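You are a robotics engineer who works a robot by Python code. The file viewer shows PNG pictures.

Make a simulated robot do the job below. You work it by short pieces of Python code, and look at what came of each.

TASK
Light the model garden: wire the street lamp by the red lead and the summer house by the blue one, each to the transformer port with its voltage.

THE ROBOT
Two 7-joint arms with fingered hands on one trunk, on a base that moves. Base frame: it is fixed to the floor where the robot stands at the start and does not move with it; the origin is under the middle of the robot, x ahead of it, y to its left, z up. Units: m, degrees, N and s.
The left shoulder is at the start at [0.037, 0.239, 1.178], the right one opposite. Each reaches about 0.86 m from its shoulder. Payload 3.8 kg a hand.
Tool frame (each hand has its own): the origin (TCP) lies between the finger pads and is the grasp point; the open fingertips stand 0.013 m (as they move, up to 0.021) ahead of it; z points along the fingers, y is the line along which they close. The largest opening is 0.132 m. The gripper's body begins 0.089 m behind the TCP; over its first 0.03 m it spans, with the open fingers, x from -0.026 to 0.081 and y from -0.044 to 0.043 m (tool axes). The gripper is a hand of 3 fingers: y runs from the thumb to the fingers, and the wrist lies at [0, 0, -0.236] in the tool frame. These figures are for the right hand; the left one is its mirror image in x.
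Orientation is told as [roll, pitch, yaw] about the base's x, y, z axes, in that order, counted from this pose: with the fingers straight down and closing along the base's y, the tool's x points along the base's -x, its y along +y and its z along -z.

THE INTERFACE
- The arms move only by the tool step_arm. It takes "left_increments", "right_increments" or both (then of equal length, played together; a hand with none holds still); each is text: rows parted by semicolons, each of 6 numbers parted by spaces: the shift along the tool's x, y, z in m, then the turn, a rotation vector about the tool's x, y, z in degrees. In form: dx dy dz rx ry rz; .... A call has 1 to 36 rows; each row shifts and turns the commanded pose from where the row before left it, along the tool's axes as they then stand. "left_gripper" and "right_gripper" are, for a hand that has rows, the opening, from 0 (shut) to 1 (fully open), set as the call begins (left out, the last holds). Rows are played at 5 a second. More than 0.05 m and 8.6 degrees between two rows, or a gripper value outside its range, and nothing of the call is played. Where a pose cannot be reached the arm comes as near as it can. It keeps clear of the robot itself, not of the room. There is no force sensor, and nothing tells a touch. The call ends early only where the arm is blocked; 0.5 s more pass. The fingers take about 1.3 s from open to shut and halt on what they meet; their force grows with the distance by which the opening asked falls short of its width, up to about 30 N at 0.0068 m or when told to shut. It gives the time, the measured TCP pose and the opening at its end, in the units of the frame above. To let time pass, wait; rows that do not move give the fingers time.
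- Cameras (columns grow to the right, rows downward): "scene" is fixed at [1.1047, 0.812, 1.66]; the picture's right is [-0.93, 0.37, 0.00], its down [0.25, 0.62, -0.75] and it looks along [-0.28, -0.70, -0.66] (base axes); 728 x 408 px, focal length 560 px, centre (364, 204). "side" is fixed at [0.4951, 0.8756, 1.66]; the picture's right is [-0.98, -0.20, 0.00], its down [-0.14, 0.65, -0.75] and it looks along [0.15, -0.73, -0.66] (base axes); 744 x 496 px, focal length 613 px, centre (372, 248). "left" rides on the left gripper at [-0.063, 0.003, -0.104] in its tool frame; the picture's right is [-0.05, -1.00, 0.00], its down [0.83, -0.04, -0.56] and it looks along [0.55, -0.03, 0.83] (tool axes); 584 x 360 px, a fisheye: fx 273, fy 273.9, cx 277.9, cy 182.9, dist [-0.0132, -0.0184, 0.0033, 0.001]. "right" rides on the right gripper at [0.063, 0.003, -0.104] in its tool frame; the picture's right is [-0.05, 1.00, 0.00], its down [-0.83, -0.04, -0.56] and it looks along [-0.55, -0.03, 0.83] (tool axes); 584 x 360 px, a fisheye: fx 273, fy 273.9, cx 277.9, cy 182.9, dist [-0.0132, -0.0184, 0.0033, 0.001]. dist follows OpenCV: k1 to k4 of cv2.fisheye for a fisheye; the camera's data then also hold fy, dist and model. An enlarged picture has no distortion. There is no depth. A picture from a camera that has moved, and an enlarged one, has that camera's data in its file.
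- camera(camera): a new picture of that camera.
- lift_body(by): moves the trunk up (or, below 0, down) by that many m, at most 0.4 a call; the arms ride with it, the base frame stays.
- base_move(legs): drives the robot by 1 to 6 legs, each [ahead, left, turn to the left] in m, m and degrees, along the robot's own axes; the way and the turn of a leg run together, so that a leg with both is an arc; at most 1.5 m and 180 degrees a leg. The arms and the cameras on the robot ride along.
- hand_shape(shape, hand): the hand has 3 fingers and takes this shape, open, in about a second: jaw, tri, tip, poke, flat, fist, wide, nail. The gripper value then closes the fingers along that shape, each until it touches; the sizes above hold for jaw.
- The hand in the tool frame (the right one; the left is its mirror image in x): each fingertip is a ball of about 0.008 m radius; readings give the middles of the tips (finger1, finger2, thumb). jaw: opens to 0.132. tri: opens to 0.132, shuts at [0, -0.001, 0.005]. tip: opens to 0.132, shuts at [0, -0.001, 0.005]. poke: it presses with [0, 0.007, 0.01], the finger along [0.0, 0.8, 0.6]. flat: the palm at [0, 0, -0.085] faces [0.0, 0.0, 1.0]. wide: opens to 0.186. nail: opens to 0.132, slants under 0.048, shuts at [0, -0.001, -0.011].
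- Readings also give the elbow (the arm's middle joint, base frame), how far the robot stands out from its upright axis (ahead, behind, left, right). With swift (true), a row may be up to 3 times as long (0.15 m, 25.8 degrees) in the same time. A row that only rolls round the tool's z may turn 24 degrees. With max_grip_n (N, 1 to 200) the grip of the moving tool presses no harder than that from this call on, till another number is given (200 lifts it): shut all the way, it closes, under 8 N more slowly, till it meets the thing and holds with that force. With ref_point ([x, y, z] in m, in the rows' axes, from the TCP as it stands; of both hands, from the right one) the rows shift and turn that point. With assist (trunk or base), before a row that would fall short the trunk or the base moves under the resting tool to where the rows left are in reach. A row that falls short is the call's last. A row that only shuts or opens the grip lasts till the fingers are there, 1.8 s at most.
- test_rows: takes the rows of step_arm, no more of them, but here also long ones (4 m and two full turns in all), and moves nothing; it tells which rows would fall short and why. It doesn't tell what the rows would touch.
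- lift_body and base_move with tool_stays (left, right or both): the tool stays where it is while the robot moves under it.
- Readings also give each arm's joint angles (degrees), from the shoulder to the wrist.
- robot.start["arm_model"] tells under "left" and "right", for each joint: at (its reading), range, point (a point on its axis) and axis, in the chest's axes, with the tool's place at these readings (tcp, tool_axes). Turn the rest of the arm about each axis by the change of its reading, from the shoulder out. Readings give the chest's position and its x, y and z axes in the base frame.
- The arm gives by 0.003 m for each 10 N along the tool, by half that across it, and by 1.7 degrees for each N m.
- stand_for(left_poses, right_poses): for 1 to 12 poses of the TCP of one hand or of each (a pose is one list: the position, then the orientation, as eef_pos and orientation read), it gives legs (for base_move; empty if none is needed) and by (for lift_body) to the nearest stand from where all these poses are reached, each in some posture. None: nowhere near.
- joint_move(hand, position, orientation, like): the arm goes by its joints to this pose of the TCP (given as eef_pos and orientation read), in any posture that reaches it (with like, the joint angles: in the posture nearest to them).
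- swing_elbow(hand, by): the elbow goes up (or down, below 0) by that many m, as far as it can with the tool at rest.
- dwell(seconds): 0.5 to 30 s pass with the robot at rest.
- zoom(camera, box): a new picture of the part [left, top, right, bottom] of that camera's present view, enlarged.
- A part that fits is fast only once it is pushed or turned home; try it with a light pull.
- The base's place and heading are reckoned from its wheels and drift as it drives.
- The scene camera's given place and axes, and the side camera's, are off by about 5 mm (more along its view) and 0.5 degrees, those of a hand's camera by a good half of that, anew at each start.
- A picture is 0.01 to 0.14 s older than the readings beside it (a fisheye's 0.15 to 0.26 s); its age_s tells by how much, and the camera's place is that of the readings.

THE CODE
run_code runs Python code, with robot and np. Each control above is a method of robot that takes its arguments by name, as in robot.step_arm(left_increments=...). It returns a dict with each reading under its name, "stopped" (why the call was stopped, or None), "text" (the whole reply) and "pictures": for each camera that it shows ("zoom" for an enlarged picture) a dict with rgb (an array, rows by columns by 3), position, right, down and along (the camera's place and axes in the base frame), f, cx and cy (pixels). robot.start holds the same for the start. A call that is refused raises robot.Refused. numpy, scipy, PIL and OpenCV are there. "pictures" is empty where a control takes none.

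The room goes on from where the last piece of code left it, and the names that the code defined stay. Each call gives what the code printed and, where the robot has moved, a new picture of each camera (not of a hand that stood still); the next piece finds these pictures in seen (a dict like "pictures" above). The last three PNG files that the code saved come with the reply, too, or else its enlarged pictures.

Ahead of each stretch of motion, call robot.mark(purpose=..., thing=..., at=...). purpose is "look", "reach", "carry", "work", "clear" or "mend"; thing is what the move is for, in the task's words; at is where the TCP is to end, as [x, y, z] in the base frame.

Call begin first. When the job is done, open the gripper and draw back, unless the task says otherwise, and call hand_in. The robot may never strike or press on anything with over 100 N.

Request:
begin()

```text
The code runs in /workdir/runs/start0.
time_s: 0.0
left_eef_pos: [0.3821, 0.2177, 1.022]
left_orientation: [0.0, 0.1, 0.0]
left_width: 0.1318
left_shape: jaw
left_fingertips: [[-0.0121, 0.074, 0.0051], [0.0121, 0.0742, 0.0051], [-0.0007, -0.075, 0.004]]
left_joint angles: [73.7, 67.2, -40.1, 121.7, -83.6, 107.2, -19.8]
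left_elbow: [0.2591, 0.4736, 1.1682]
right_eef_pos: [0.3534, -0.1149, 1.0749]
right_orientation: [0.0, 0.0, 0.0]
right_width: 0.1318
right_shape: jaw
right_fingertips: [[0.0119, 0.0738, 0.0044], [-0.0124, 0.0742, 0.0058], [0.0002, -0.0754, 0.004]]
right_joint angles: [158.6, 53.0, -133.1, 120.1, -41.1, 55.2, 147.9]
right_elbow: [0.2007, -0.3195, 1.4636]
trunk travel left (down, up): [-0.467, 0.014]
robot x, y, heading: [-0.002, 0.0021, -0.1]
stands out: [0.469, 0.28, 0.546, 0.393]
chest position: [-0.0049, 0.0, 1.1721]
chest axes: [[0.9818, 0.0, -0.19], [0.0, 1.0, 0.0], [0.19, 0.0, 0.9818]]
at 0 s; pictures: scene, right, left, side
```

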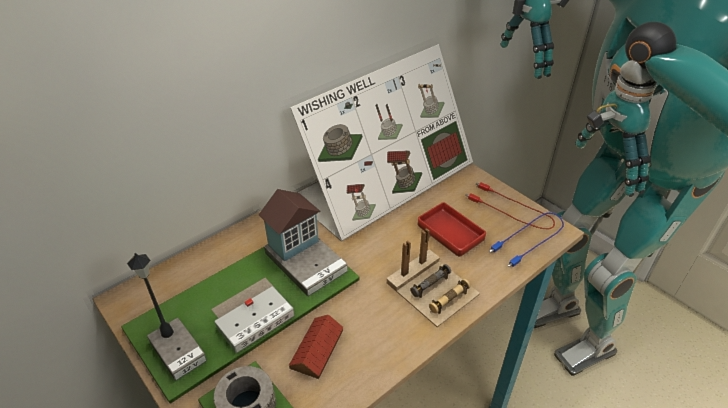

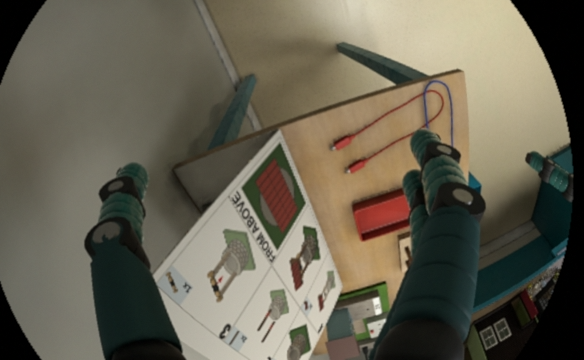

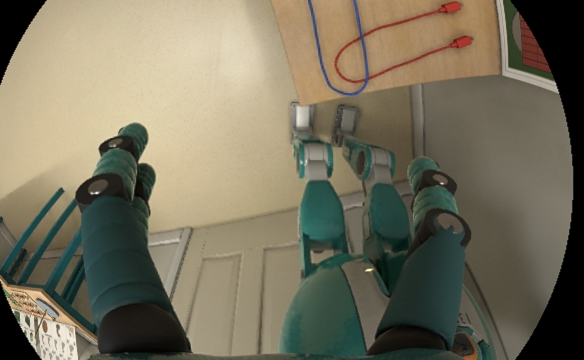

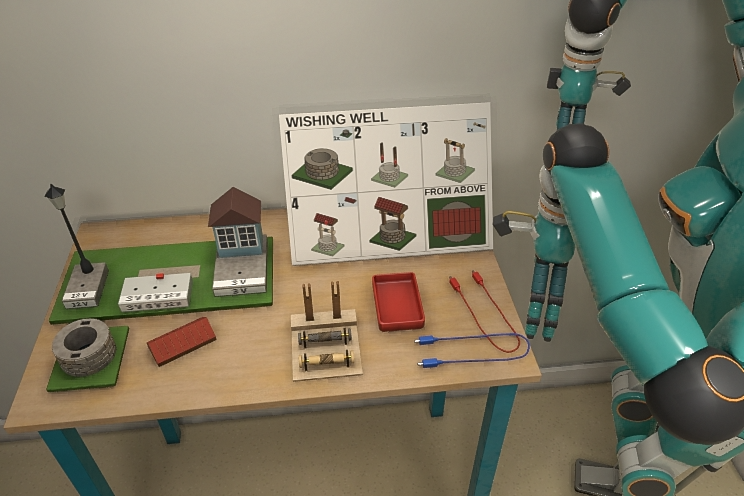

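```python
from PIL import Image
print(robot.start.keys())
print(robot.start["arm_model"])
for k,v in robot.start['pictures'].items():
    print(k,{a:b for a,b in v.items() if a!='rgb'})
z1=robot.zoom(camera="side",box=[40,220,290,340])
z2=robot.zoom(camera="side",box=[400,255,550,385])
z3=robot.zoom(camera="scene",box=[120,230,370,400])
print(z1['text'])
```

```text
dict_keys(['stopped', 'text', 'time_s', 'left_eef_pos', 'left_orientation', 'left_width', 'left_shape', 'left_fingertips', 'left_joint angles', 'left_elbow', 'right_eef_pos', 'right_orientation', 'right_width', 'right_shape', 'right_fingertips', 'right_joint angles', 'right_elbow', 'trunk travel left (down, up)', 'robot x, y, heading', 'stands out', 'chest position', 'chest axes', 'pictures', 'arm_model'])
{'left': {'at': [73.72, 67.15, -40.12, 121.72, -83.57, 107.19, -19.76], 'range': [[-66.0, 170.0], [-23.0, 147.0], [-147.0, 147.0], [2.0, 144.0], [-164.0, 164.0], [-115.0, 115.0], [-172.0, 172.0]], 'point': [[0.02, 0.1739, 0.0], [0.0396, 0.2386, 0.014], [0.0993, 0.3145, 0.0193], [0.259, 0.4746, 0.0447], [0.3101, 0.3999, 0.0864], [0.3628, 0.2179, 0.1576], [0.3732, 0.2179, 0.1036]], 'axis': [[0.0, -0.9553, -0.2955], [0.2803, -0.2837, 0.917], [-0.6175, -0.7847, -0.054], [0.3814, -0.2386, -0.8931], [-0.2605, 0.8992, -0.3515], [0.9241, 0.3377, 0.1789], [-0.1901, 0.0, 0.9818]], 'slides': [False, False, False, False, False, False, False], 'tcp': [0.4077, 0.2179, -0.0745], 'tool_axes': [[-0.9818, 0.0004, -0.1901], [0.0004, 1.0, 0.0001], [0.1901, 0.0, -0.9818]]}, 'right': {'at': [158.56, 52.98, -133.1, 120.07, -41.1, 55.2, 147.9], 'range': [[-66.0, 170.0], [-23.0, 147.0], [-147.0, 147.0], [2.0, 144.0], [-164.0, 164.0], [-115.0, 115.0], [-172.0, 172.0]], 'point': [[0.02, -0.1739, 0.0], [0.0275, -0.2313, 0.0376], [0.0561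, -0.2637, 0.1241], [0.1465, -0.3215, 0.3249], [0.2169, -0.2548, 0.3018], [0.3256, -0.114, 0.2052], [0.336, -0.114, 0.1512]], 'axis': [[0.0, -0.9553, 0.2955], [0.9308, -0.108, -0.3492], [0.2964, -0.3356, 0.8941], [-0.5336, 0.7183, 0.4465], [0.537, 0.6956, -0.4773], [-0.8316, 0.5315, -0.161], [0.1901, 0.0, -0.9818]], 'slides': [False, False, False, False, False, False, False], 'tcp': [0.3705, -0.114, -0.0268], 'tool_axes': [[-0.9818, 0.0001, -0.1901], [0.0001, 1.0, 0.0001], [0.1901, 0.0, -0.9818]]}}
scene {'position': array([1.1047, 0.812 , 1.66  ]), 'right': array([-0.9291,  0.3699,  0.    ]), 'down': array([ 0.2454,  0.6165, -0.7481]), 'along': array([-0.2767, -0.6951, -0.6635]), 'f': 560.5, 'cx': 364.0, 'cy': 204.0, 'age_s': 0.054}
right {'position': array([ 0.2916, -0.1119,  1.1802]), 'right': array([5.250e-02, 9.986e-01, 7.000e-04]), 'down': array([ 0.83 , -0.044,  0.556]), 'along': array([ 0.5552, -0.0286, -0.8312]), 'f': 273.0, 'cx': 277.9, 'cy': 182.9, 'fy': 273.9, 'dist': array([-0.0132, -0.0184,  0.0033,  0.001 ]), 'model': 'fisheye', 'age_s': 0.23}
left {'position': array([0.4442, 0.2204, 1.1257]), 'right': array([ 0.0507, -0.9987, -0.0015]), 'down': array([-0.831 , -0.043 ,  0.5547]), 'along': array([-0.5539, -0.0269, -0.8321]), 'f': 273.0, 'cx': 277.9, 'cy': 182.9, 'fy': 273.9, 'dist': array([-0.0132, -0.0184,  0.0033,  0.001 ]), 'model': 'fisheye', 'age_s': 0.199}
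side {'position': array([0.4951, 0.8756, 1.66  ]), 'right': array([-0.9789, -0.2045,  0.    ]), 'down': array([-0.1357,  0.6494, -0.7482]), 'along': array([ 0.153 , -0.7324, -0.6635]), 'f': 613.2, 'cx': 372.0, 'cy': 248.0, 'age_s': 0.093}
2.98 times; it has an f, cx and cy of its own
at 0 s; pictures: 002_zoom.png, 003_zoom.png, 004_zoom.png
```

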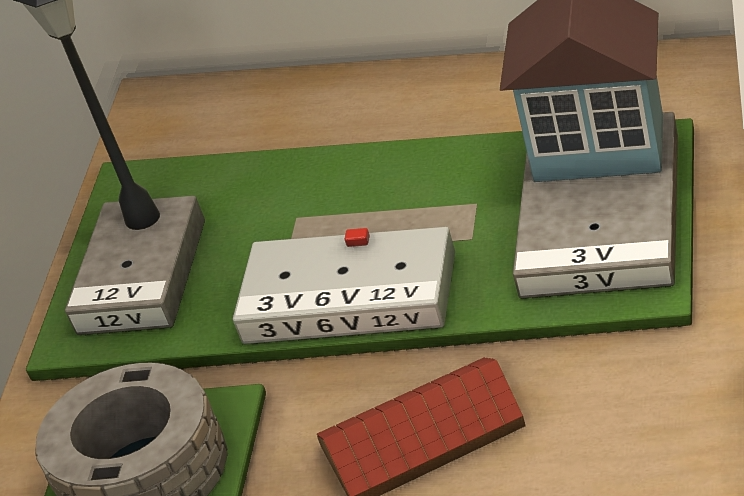

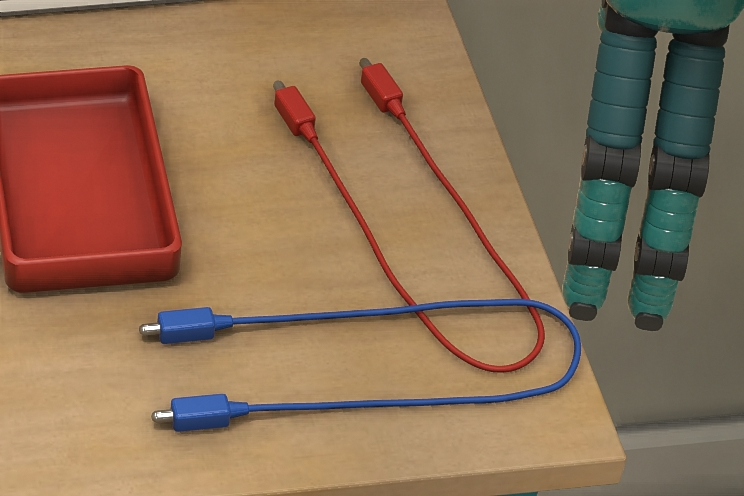

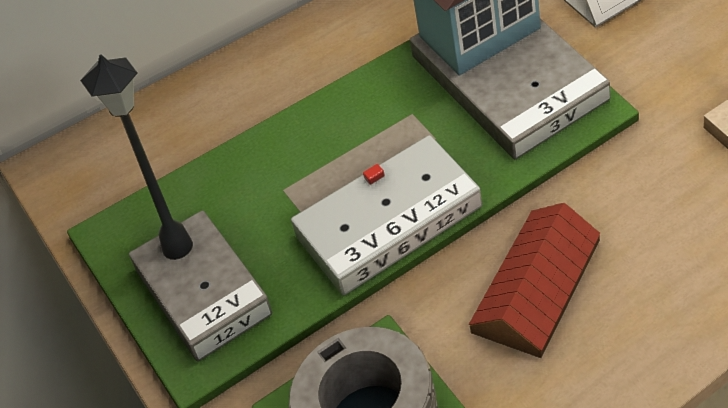

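```python
import cv2, pickle
Z={}
def zm(name,cam,box):
    r=robot.zoom(camera=cam,box=box)
    p=r['pictures']['zoom']
    Z[name]=p
    Image.fromarray(p['rgb']).save(f'{name}.png')
    return p
zm('s_tr','side',[100,250,224,332])
zm('c_tr','scene',[195,270,316,338+0])
zm('c_tr2','scene',[195,280,336,360])
print({a:b for a,b in Z['s_tr'].items() if a!='rgb'})
```

```text
{'position': array([0.4951, 0.8756, 1.66  ]), 'right': array([-0.9789, -0.2045,  0.    ]), 'down': array([-0.1357,  0.6494, -0.7482]), 'along': array([ 0.153 , -0.7324, -0.6635]), 'f': 3679.1, 'cx': 1632.0, 'cy': -10.0, 'age_s': 0.093}
at 0 s; pictures: s_tr.png, c_tr.png, c_tr2.png
```

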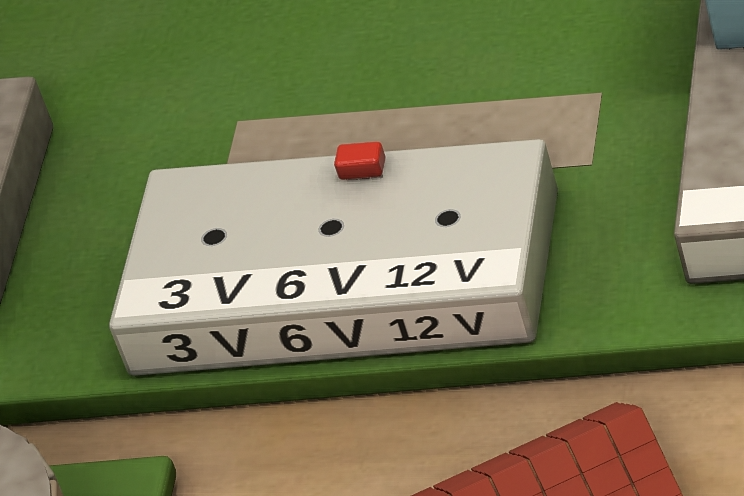

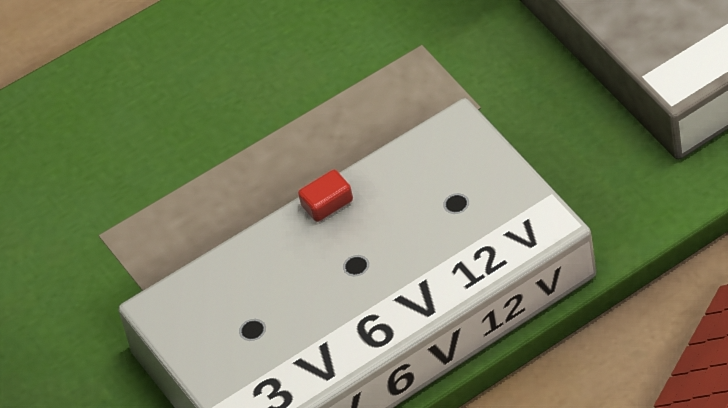

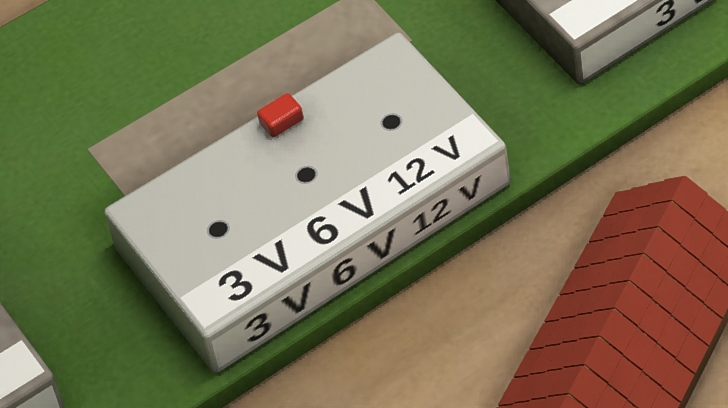

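```python
zm('s_lamp','side',[30,240,154,322])
zm('c_lamp','scene',[120,315,241,383])
zm('s_house','side',[180,230,304,312])
```

```text
at 0 s; pictures: s_lamp.png, c_lamp.png, s_house.png
```

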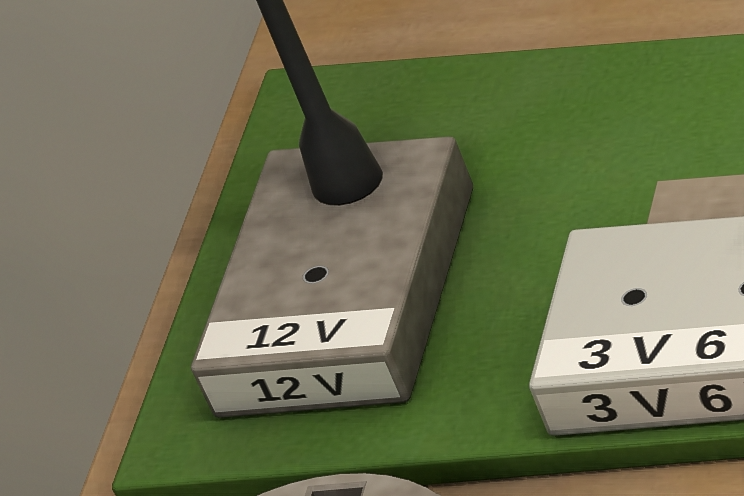

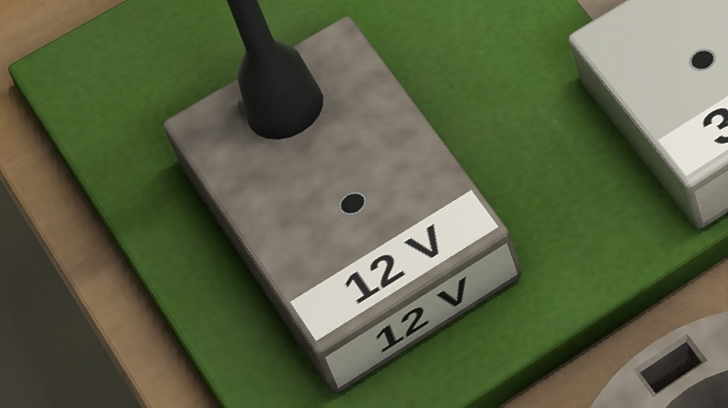

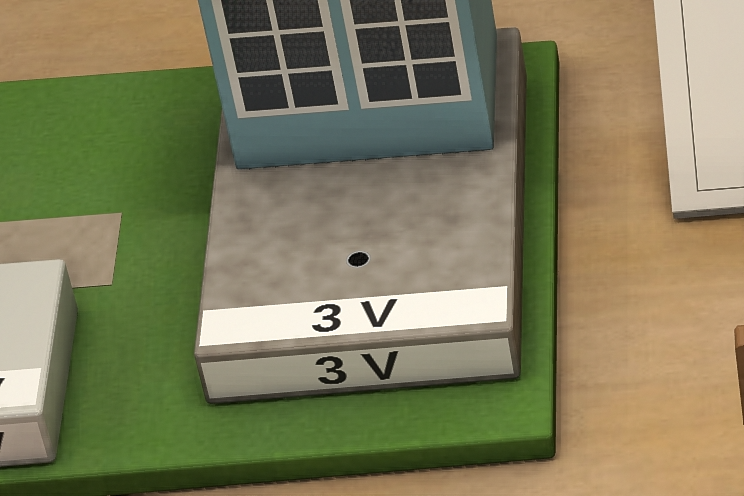

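```python
zm('c_house','scene',[255,235,376,303])
zm('c_red','scene',[440,165,561,233])
zm('c_blue','scene',[465,205,586,273])
```

```text
at 0 s; pictures: c_house.png, c_red.png, c_blue.png
```

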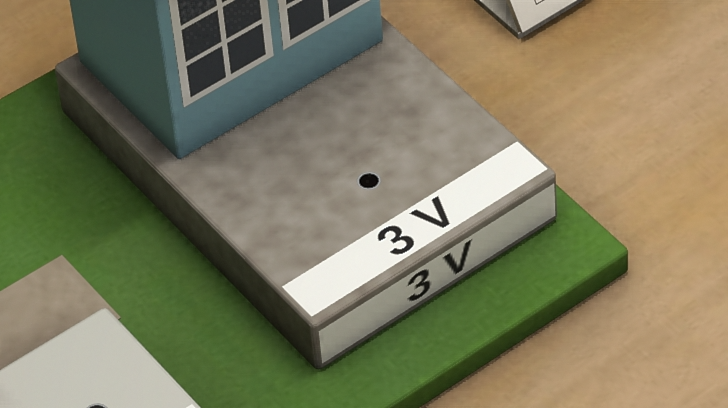

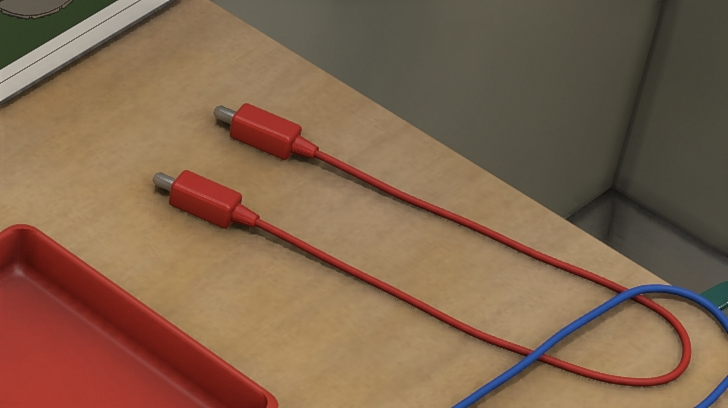

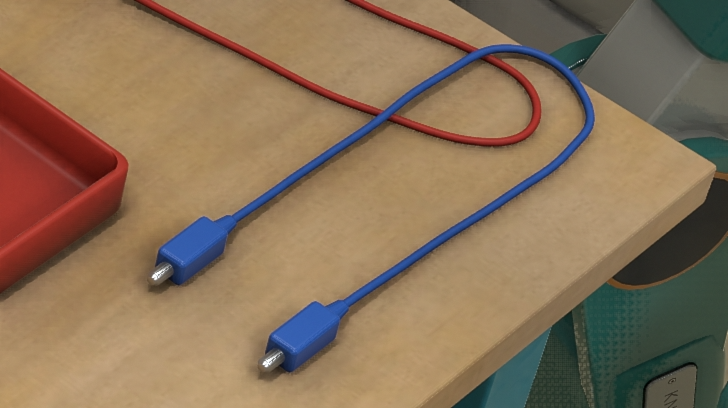

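```python
zm('s_red','side',[410,250,534,332])
zm('s_blue','side',[405,310,529,392])
```

```text
at 0 s; pictures: s_red.png, s_blue.png
```

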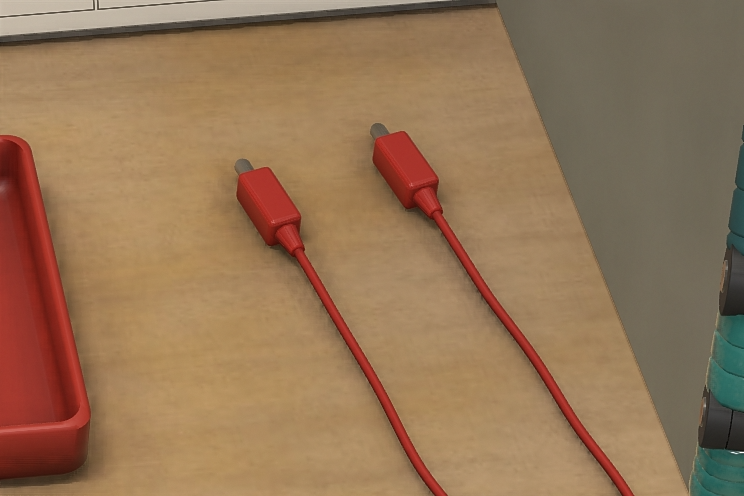

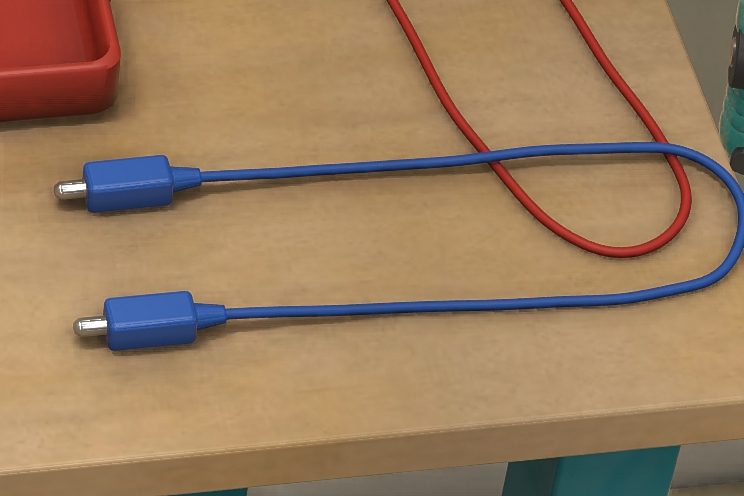

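```python
Z['side']=robot.start['pictures']['side'];Z['scene']=robot.start['pictures']['scene']
Z['left0']=robot.start['pictures']['left'];Z['right0']=robot.start['pictures']['right']
def ray(p,uv):
    u,v=uv
    if p.get('model')=='fisheye':
        K=np.array([[p['f'],0,p['cx']],[0,p['fy'],p['cy']],[0,0,1.]])
        xd=(u-p['cx'])/p['f'];yd=(v-p['cy'])/p['fy']
        td=np.hypot(xd,yd);th=td
        k=p['dist']
        for i in range(20):
            th=td/(1+k[0]*th**2+k[1]*th**4+k[2]*th**6+k[3]*th**8)
        s=np.sin(th)/max(td,1e-9)
        d=xd*s*p['right']+yd*s*p['down']+np.cos(th)*p['along']
    else:
        d=(u-p['cx'])/p['f']*p['right']+(v-p['cy'])/p['f']*p['down']+p['along']
    return np.array(p['position']),d/np.linalg.norm(d)
def proj(p,X):
    d=np.array(X)-p['position']
    x,y,z=d@p['right'],d@p['down'],d@p['along']
    if p.get('model')=='fisheye':
        r=np.hypot(x,y);th=np.arctan2(r,z);k=p['dist']
        td=th*(1+k[0]*th**2+k[1]*th**4+k[2]*th**6+k[3]*th**8)
        return np.array([p['cx']+p['f']*td*x/r,p['cy']+p['fy']*td*y/r])
    return np.array([p['cx']+p['f']*x/z,p['cy']+p['f']*y/z])
def tri(*obs):
    A=np.zeros((3,3));b=np.zeros(3);R=[]
    for n,uv in obs:
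        o,d=ray(Z[n] if isinstance(n,str) else n,uv);M=np.eye(3)-np.outer(d,d);A+=M;b+=M@o;R.append((o,M))
    X=np.linalg.solve(A,b)
    return X,[round(float(np.linalg.norm(M@(X-o)))*1000,1) for o,M in R]
def onz(n,uv,z):
    o,d=ray(Z[n] if isinstance(n,str) else n,uv);return o+d*(z-o[2])/d[2]
np.set_printoptions(precision=4,suppress=True,linewidth=160)
P={}
P['T3']=[('s_tr',(214,236.5)),('c_tr',(252.5,329))]
P['T6']=[('s_tr',(331,227.5)),('c_tr',(356,265))]
P['T12']=[('s_tr',(447.5,218)),('c_tr',(456,203))]
P['lamp']=[('s_lamp',(315.5,274)),('c_lamp',(352,202.5))]
P['house']=[('s_house',(358,259)),('c_house',(368.5,180.5))]
P['b1tip']=[('s_blue',(55,190)),('c_blue',(152,281))]
P['b1boot']=[('s_blue',(201,177)),('c_blue',(233,219))]
P['b2tip']=[('s_blue',(74,327)),('c_blue',(261,368))]
P['b2boot']=[('s_blue',(226,314)),('c_blue',(346,303))]
P['r1tip']=[('s_red',(241,162)),('c_red',(154,178))]
P['r1boot']=[('s_red',(297,250)),('c_red',(257,221))]
P['r2tip']=[('s_red',(376,126)),('c_red',(215,112))]
P['r2boot']=[('s_red',(436,213)),('c_red',(316,152))]
P['tabNL']=[('side',(541,375)),('scene',(584,234))]
P['tabFR']=[('side',(80,222)),('scene',(93,297))]
P['lamptop']=[('side',(52,184)),('scene',(137,253))]
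P['roofF']=[('side',(235,201)),('scene',(294,205))]
P['boardc']=[('s_house',(555,434)),('c_house',(627,253))]
P['boardcb']=[('s_house',(554,458)),('c_house',(627,272))]
P['posterTL']=[('side',(279,114)),('scene',(291,107))]
P['posterTR']=[('side',(491,102)),('scene',(439,45))]
P['posterBL']=[('side',(292,264)),('scene',(341,238))]
P['posterBR']=[('side',(493,249)),('scene',(472,163))]
P['post1']=[('side',(307,284)),('scene',(407,243))]
P['post2']=[('side',(336,282)),('scene',(426,231))]
X={}
for k,o in P.items():
    X[k],e=tri(*o);print(k,X[k],e)
```

```text
T3 [1.0919 0.1753 0.8439] [2.0, 2.0]
T6 [1.0582 0.1639 0.8438] [2.2, 2.2]
T12 [1.0245 0.1523 0.8437] [2.3, 2.3]
lamp [1.1945 0.1868 0.8436] [1.7, 1.7]
house [0.9181 0.0928 0.8434] [2.7, 2.7]
b1tip [0.5658 0.1663 0.8142] [3.6, 3.6]
b1boot [0.524  0.1517 0.8143] [4.3, 4.3]
b2tip [0.5527 0.2146 0.8138] [3.8, 3.8]
b2boot [0.5106 0.2015 0.8153] [4.3, 4.3]
r1tip [ 0.5215 -0.0147  0.8113] [3.9, 3.9]
r1boot [0.4993 0.0243 0.8136] [4.1, 4.1]
r2tip [ 0.4792 -0.0412  0.8113] [3.8, 3.8]
r2boot [ 0.4566 -0.0029  0.8129] [4.3, 4.3]
tabNL [0.3431 0.1877 0.8048] [3.3, 3.3]
tabFR [ 1.3337 -0.015   0.8133] [1.8, 1.8]
lamptop [1.2066 0.1473 1.0463] [0.9, 0.9]
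roofF [0.9354 0.029  0.96  ] [2.5, 2.5]
boardc [0.8426 0.1298 0.8159] [2.1, 2.1]
boardcb [0.8431 0.1315 0.8075] [2.8, 2.8]
posterTL [ 0.8866 -0.1228  1.0703] [2.0, 2.0]
posterTR [ 0.4893 -0.26    1.0678] [2.3, 2.3]
posterBL [0.8393 0.0162 0.8146] [4.8, 4.8]
posterBR [ 0.4429 -0.1206  0.8065] [3.5, 3.5]
post1 [0.7589 0.161  0.9108] [1.6, 1.6]
post2 [0.7113 0.1448 0.9099] [1.8, 1.8]
at 0 s; pictures: none, as the robot has not moved
```

```python
zm('s_hand','side',[470,200,680,345])
zm('c_hand','scene',[540,70,728,200])
zm('c_hand2','scene',[470,0,620,85])
```

```text
at 0 s; pictures: s_hand.png, c_hand.png, c_hand2.png
```

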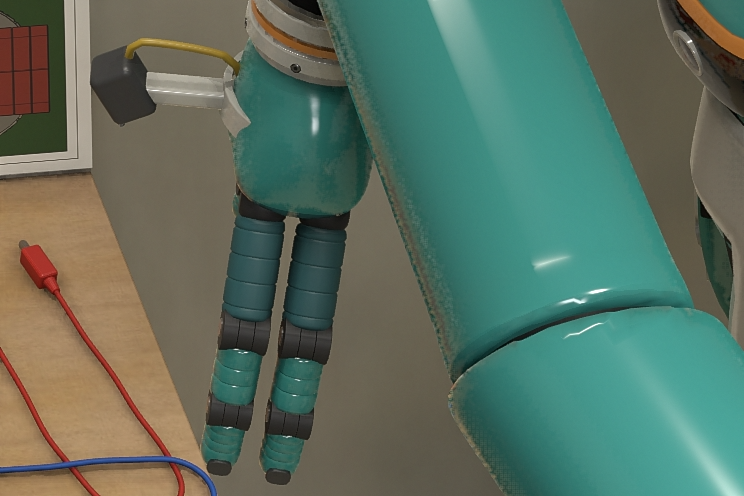

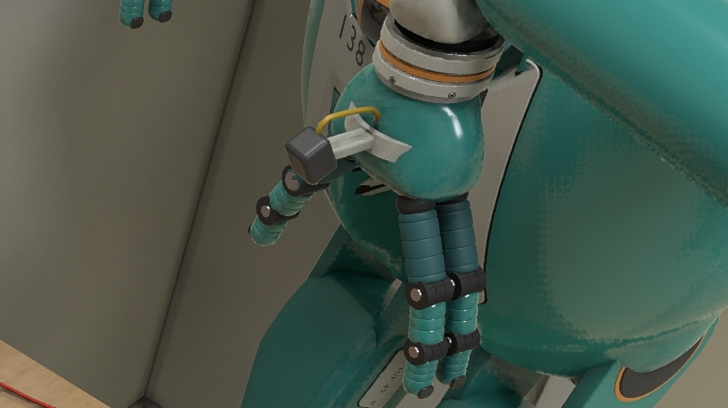

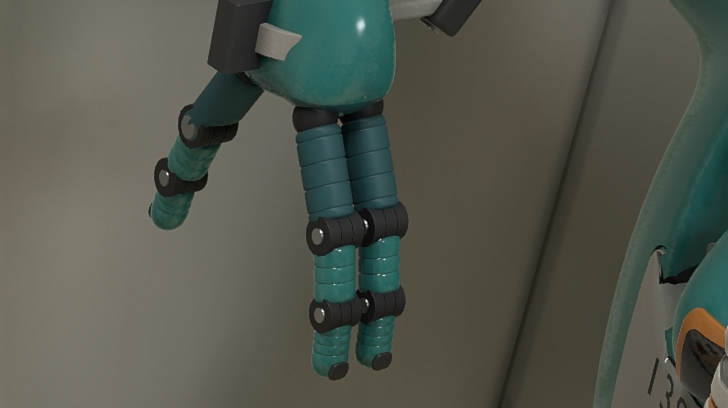

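```python
zm('l_room','left',[0,160,240,360])
zm('r_room','right',[400,100,584,360])
zm('l_plugs','left',[300,0,500,120])
```

```text
at 0 s; pictures: l_room.png, r_room.png, l_plugs.png
```

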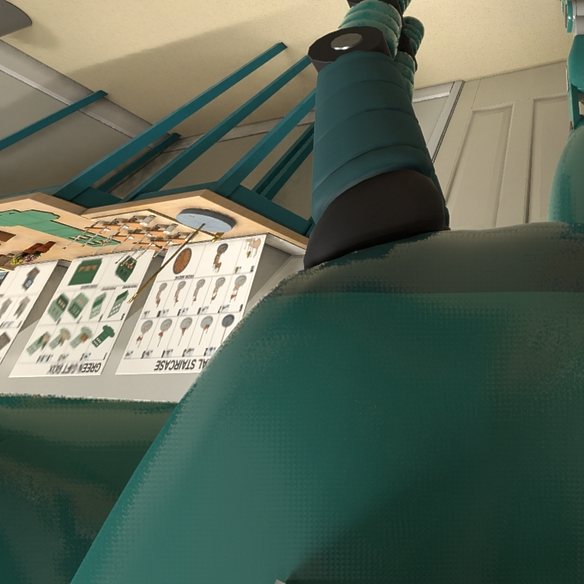

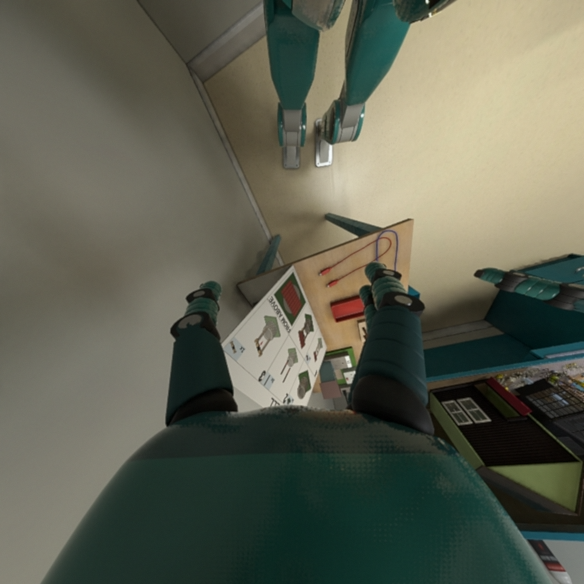

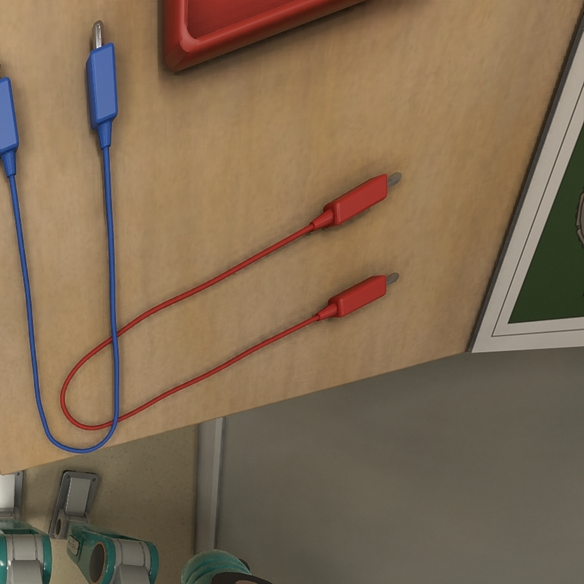

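```python
ang=np.arctan2(X['T3'][1]-X['T12'][1],X['T3'][0]-X['T12'][0]);print(np.degrees(ang))
d=X['lamp']-X['house'];print(np.degrees(np.arctan2(d[1],d[0])))
ang=np.radians(18.8)
U=np.array([np.cos(ang),np.sin(ang),0]);V=np.array([-np.sin(ang),np.cos(ang),0]);UP=np.array([0,0,1.])
def uv(p): return np.array([p@U,p@V,p[2]])
def xyz(u,v,z): return u*U+v*V+z*UP
for k in X: print(k,uv(X[k]))
print('floor')
for n,q in [('l_room',(284,46)),('l_room',(105,94)),('l_room',(176,135)),('l_room',(460,82)),('l_room',(20,25)),('r_room',(192,72)),('r_room',(268,235)),('r_room',(326,216)),('r_room',(490,320)),('r_room',(505,340)),('r_room',(423,340)),('r_room',(292,168)),('r_room',(323,166)),('r_room',(291,145)),('r_room',(324,125))]:
    p=onz(n,q,0);print(n,q,p,uv(p))
print('table')
for n,q in [('side',(541,375)),('side',(5,424)),('side',(80,222)),('scene',(93,297)),('scene',(584,234)),('r_room',(412,219)),('r_room',(237,286))]:
    p=onz(n,q,0.807);print(n,q,p,uv(p))
for n,q in [('r_room',(428,378)),('r_room',(583,350)),('r_room',(430,390))]:
    p=onz(n,q,0.8);print(n,q,p,uv(p))
```

```text
18.82584786856754
18.779412571815893
T3 [ 1.0901 -0.1859  0.8439]
T6 [ 1.0546 -0.1859  0.8438]
T12 [ 1.019  -0.186   0.8437]
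lamp [ 1.1909 -0.2081  0.8436]
house [ 0.899  -0.208   0.8434]
b1tip [ 0.5892 -0.0249  0.8142]
b1boot [ 0.545  -0.0252  0.8143]
b2tip [0.5924 0.025  0.8138]
b2boot [0.5483 0.0262 0.8153]
r1tip [ 0.489  -0.182   0.8113]
r1boot [ 0.4805 -0.1379  0.8136]
r2tip [ 0.4404 -0.1934  0.8113]
r2boot [ 0.4313 -0.1499  0.8129]
tabNL [0.3853 0.0671 0.8048]
tabFR [ 1.2577 -0.444   0.8133]
lamptop [ 1.1897 -0.2494  1.0463]
roofF [ 0.8948 -0.274   0.96  ]
boardc [ 0.8394 -0.1487  0.8159]
boardcb [ 0.8405 -0.1473  0.8075]
posterTL [ 0.7997 -0.402   1.0703]
posterTR [ 0.3794 -0.4038  1.0678]
posterBL [ 0.7997 -0.2552  0.8146]
posterBR [ 0.3804 -0.2569  0.8065]
post1 [ 0.7703 -0.0921  0.9108]
post2 [ 0.72   -0.0921  0.9099]
floor
l_room (284, 46) [-0.4406  1.6115  0.    ] [0.1022 1.6675 0.    ]
l_room (105, 94) [-0.8794  2.9256  0.    ] [0.1103 3.0529 0.    ]
l_room (176, 135) [-1.2882  2.7947  0.    ] [-0.3188  3.0607  0.    ]
l_room (460, 82) [-0.6602  0.6909  0.    ] [-0.4023  0.8668  0.    ]
l_room (20, 25) [-0.374   2.9059  0.    ] [0.5824 2.8713 0.    ]
r_room (192, 72) [-0.27   -0.5824  0.    ] [-0.4433 -0.4643  0.    ]
r_room (268, 235) [ 0.5135 -0.317   0.    ] [ 0.3839 -0.4655  0.    ]
r_room (326, 216) [0.4018 0.1433 0.    ] [0.4265 0.0062 0.    ]
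r_room (490, 320) [1.6177 2.2243 0.    ] [2.2482 1.5843 0.    ]
r_room (505, 340) [2.0267 2.7187 0.    ] [2.7947 1.9205 0.    ]
r_room (423, 340) [1.9667 1.5972 0.    ] [2.3765 0.8782 0.    ]
r_room (292, 168) [ 0.1157 -0.1005  0.    ] [ 0.0772 -0.1325  0.    ]
r_room (323, 166) [0.1166 0.0995 0.    ] [0.1424 0.0566 0.    ]
r_room (291, 145) [ 0.0113 -0.1012  0.    ] [-0.0219 -0.0995  0.    ]
r_room (324, 125) [-0.0588  0.0921  0.    ] [-0.026   0.1061  0.    ]
table
side (541, 375) [0.3441 0.1937 0.807 ] [0.3882 0.0725 0.807 ]
side (5, 424) [1.1749 0.4642 0.807 ] [1.2618 0.0608 0.807 ]
side (80, 222) [ 1.3388 -0.019   0.807 ] [ 1.2613 -0.4494  0.807 ]
scene (93, 297) [ 1.3356 -0.0237  0.807 ] [ 1.2567 -0.4529  0.807 ]
scene (584, 234) [0.343  0.1853 0.807 ] [0.3844 0.0649 0.807 ]
r_room (412, 219) [0.3438 0.1781 0.807 ] [0.3829 0.0577 0.807 ]
r_room (237, 286) [ 0.5093 -0.2989  0.807 ] [ 0.3858 -0.4471  0.807 ]
r_room (428, 378) [1.1916 0.6365 0.8   ] [1.3332 0.2185 0.8   ]
r_room (583, 350) [0.9479 1.2286 0.8   ] [1.2933 0.8576 0.8   ]
r_room (430, 390) [1.3597 0.7314 0.8   ] [1.5229 0.2542 0.8   ]
at 0 s; pictures: none, as the robot has not moved
```

```python
zm('r_room2','right',[470,190,570,330])
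zm('r_room3','right',[430,260,530,360])
for n,q in [('r_room',(583,255)),('r_room',(520,268)),('r_room',(487,317))]:
    p=onz(n,q,0);print(n,q,p,uv(p))
```

```text
r_room (583, 255) [0.8254 2.4394 0.    ] [1.5675 2.0432 0.    ]
r_room (520, 268) [0.9257 1.9912 0.    ] [1.518  1.5866 0.    ]
r_room (487, 317) [1.5638 2.1508 0.    ] [2.1735 1.5321 0.    ]
at 0 s; pictures: r_room2.png, r_room3.png
```

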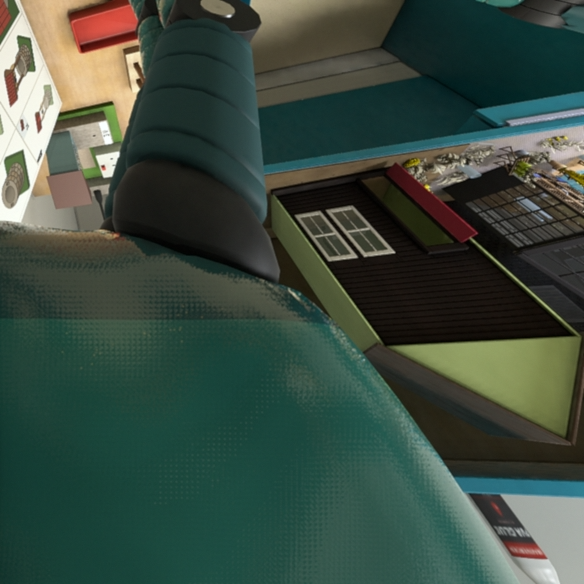

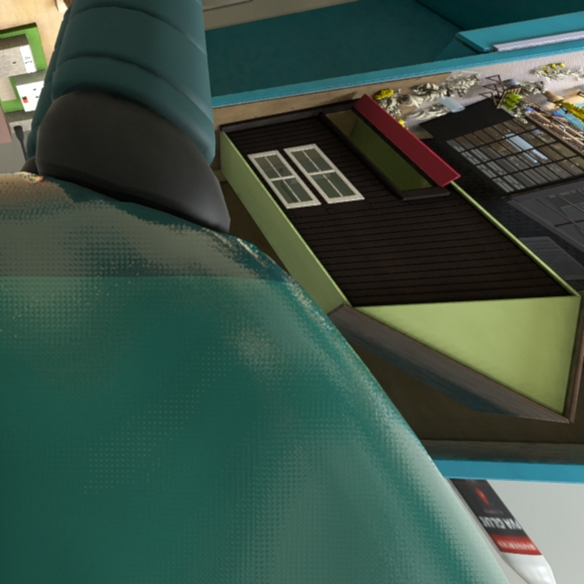

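```python
robot.mark(purpose="reach",thing="blue lead's plug",at=[0.545,0.158,0.815])
r=robot.hand_shape(shape="tip",hand="right")
print(r['text'])
```

```text
time_s: 0.9
left_eef_pos: [0.3821, 0.2177, 1.022]
left_orientation: [0.0, 0.1, 0.0]
left_width: 0.1318
left_shape: jaw
left_fingertips: [[-0.0121, 0.074, 0.0051], [0.0121, 0.0742, 0.0051], [-0.0007, -0.075, 0.004]]
left_joint angles: [73.7, 67.2, -40.1, 121.7, -83.6, 107.2, -19.8]
left_elbow: [0.2591, 0.4736, 1.1682]
right_eef_pos: [0.3534, -0.1149, 1.0749]
right_orientation: [0.0, 0.0, 0.0]
right_width: 0.1318
right_shape: tip
right_fingertips: [[0.0119, 0.0738, 0.0044], [-0.0124, 0.0742, 0.0058], [0.0002, -0.0754, 0.004]]
right_joint angles: [158.6, 53.0, -133.1, 120.1, -41.1, 55.2, 147.9]
right_elbow: [0.2007, -0.3195, 1.4636]
trunk travel left (down, up): [-0.467, 0.014]
robot x, y, heading: [-0.002, 0.0021, -0.1]
stands out: [0.469, 0.28, 0.546, 0.393]
chest position: [-0.0049, 0.0, 1.1721]
chest axes: [[0.9818, 0.0, -0.19], [0.0, 1.0, 0.0], [0.19, 0.0, 0.9818]]
at 1 s; pictures: scene, side
```

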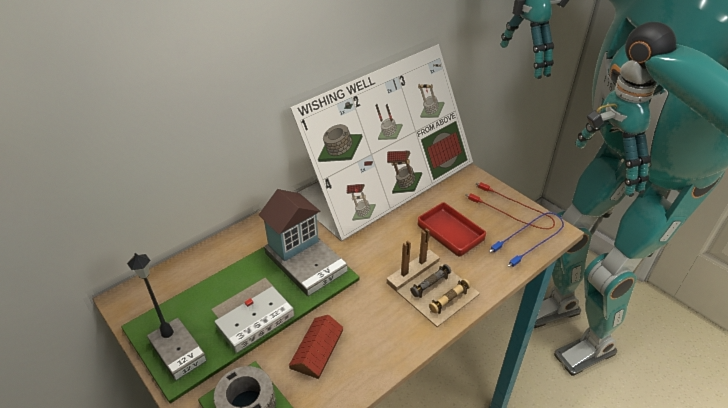

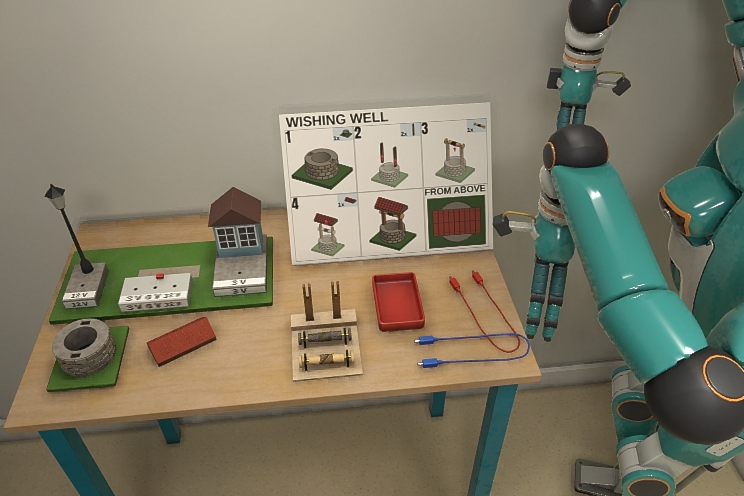

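```python
from scipy.spatial.transform import Rotation as Rot, Slerp
R0=np.diag([-1.,1,-1])
def o2R(o): return Rot.from_euler('xyz',o,degrees=True).as_matrix()@R0
def R2o(R): return Rot.from_matrix(R@R0.T).as_euler('xyz',degrees=True)
AM=robot.start['arm_model']
def fk(h,q,ch):
    m=AM[h];Rm=np.eye(3);t=np.zeros(3);pts=[];axs=[]
    for i in range(7):
        a=np.array(m['axis'][i]);a=a/np.linalg.norm(a);p=np.array(m['point'][i])
        pts.append(Rm@p+t);axs.append(Rm@a)
        Ri=Rot.from_rotvec(a*np.radians(q[i]-m['at'][i])).as_matrix()
        t=t+Rm@(p-Ri@p);Rm=Rm@Ri
    P_=Rm@np.array(m['tcp'])+t;R=Rm@np.array(m['tool_axes']).T
    cp,cR=ch
    return cp+cR@P_,cR@R,np.array(pts)@cR.T+cp,np.array(axs)@cR.T
def chest(r): return np.array(r['chest position']),np.array(r['chest axes']).T
S=r
for h in ['left','right']:
    p,R,pts,ax=fk(h,S[h+'_joint angles'],chest(S));print(p,S[h+'_eef_pos'],R2o(R));print(pts)
zm('s_well','side',[30,300,230,410])
zm('s_posts','side',[270,265,450,390])
zm('c_posts','scene',[370,190,560,330])
```

```text
[0.3814 0.2183 1.0216] [0.3821, 0.2177, 1.022] [ 0.0269 -0.0352  0.014 ]
[[0.0147 0.1739 1.1683]
 [0.0366 0.2386 1.1783]
 [0.0962 0.3146 1.1722]
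 [0.2577 0.4748 1.1669]
 [0.3159 0.4002 1.1981]
 [0.3813 0.2182 1.258 ]
 [0.3813 0.2183 1.203 ]]
[ 0.3536 -0.114   1.0756] [0.3534, -0.1149, 1.0749] [ 0.0083 -0.0245  0.0112]
[[ 0.0147 -0.1739  1.1683]
 [ 0.0292 -0.2313  1.2038]
 [ 0.0737 -0.2637  1.2833]
 [ 0.2005 -0.3216  1.4633]
 [ 0.2652 -0.2549  1.4273]
 [ 0.3536 -0.114   1.3119]
 [ 0.3535 -0.114   1.2569]]
at 1 s; pictures: s_well.png, s_posts.png, c_posts.png
```

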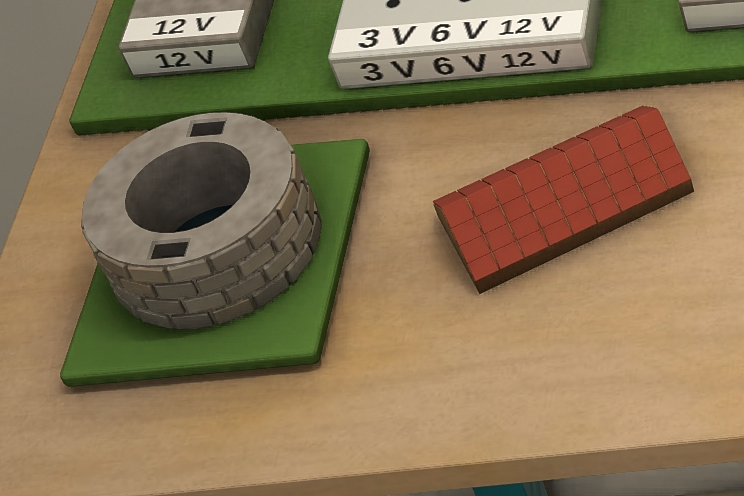

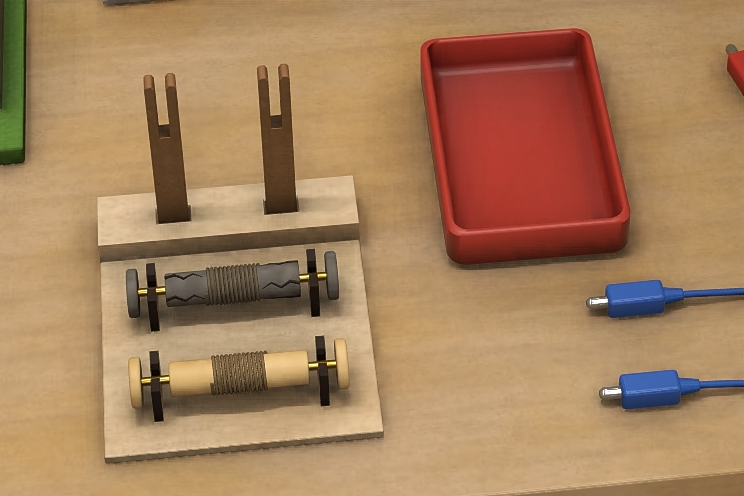

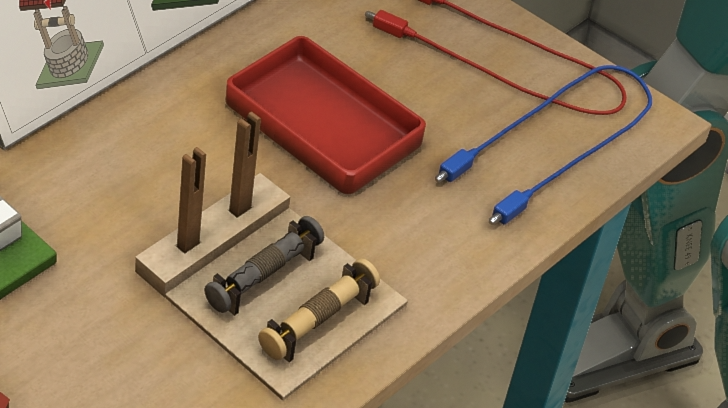

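```python
zm('l0_blue','left',[305,0,375,30])
zm('l0_red','left',[420,0,490,60])
zm('r0_red','right',[320,125,390,185])
```

```text
at 1 s; pictures: l0_blue.png, l0_red.png, r0_red.png
```

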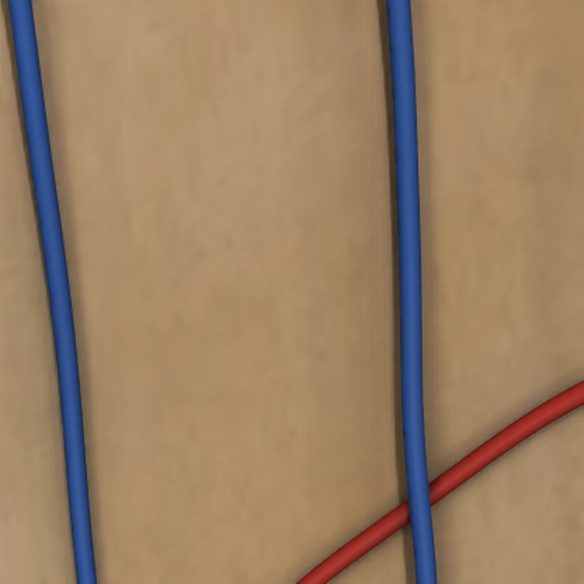

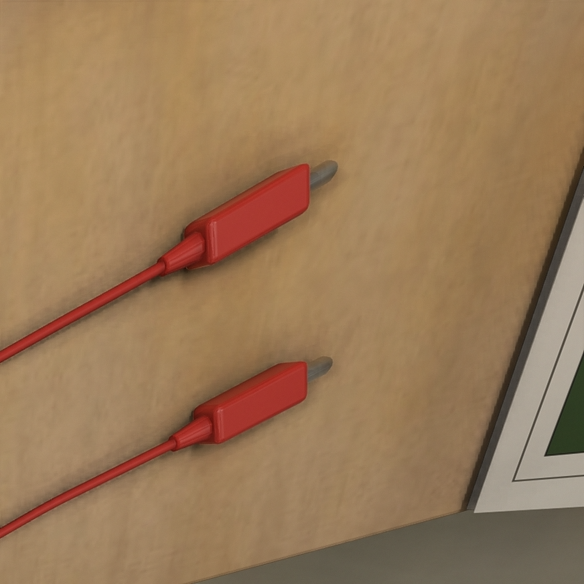

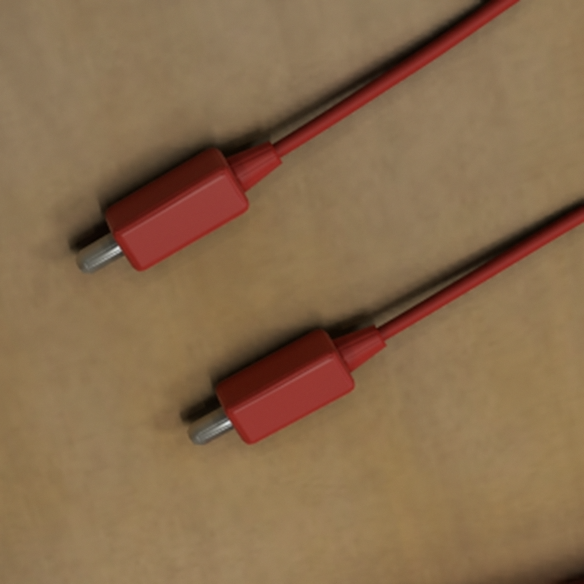

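```python
for k in ['b1tip','b2tip','T3','T12','house','lamp']:
    print(k,proj(Z['right0'],X[k]),proj(Z['left0'],X[k]))
zm('r0_garden','right',[340,280,410,350])
try:
    zm('l0_blue','left',[290,-70,380,20])
except Exception as e: print(e)
```

```text
b1tip [434.3909 189.2685] [333.8727 -68.2883]
b2tip [455.6652 182.1875] [288.9248 -63.84  ]
T3 [382.8064 331.7297] [ 329.7471 -277.2149]
T12 [381.2595 323.5059] [ 345.5997 -258.5627]
house [369.7547 308.7404] [ 389.6692 -219.441 ]
lamp [378.3899 343.1605] [ 322.4353 -300.0352]
-70 is not a number from 0 to 360
at 1 s; pictures: r0_garden.png
```

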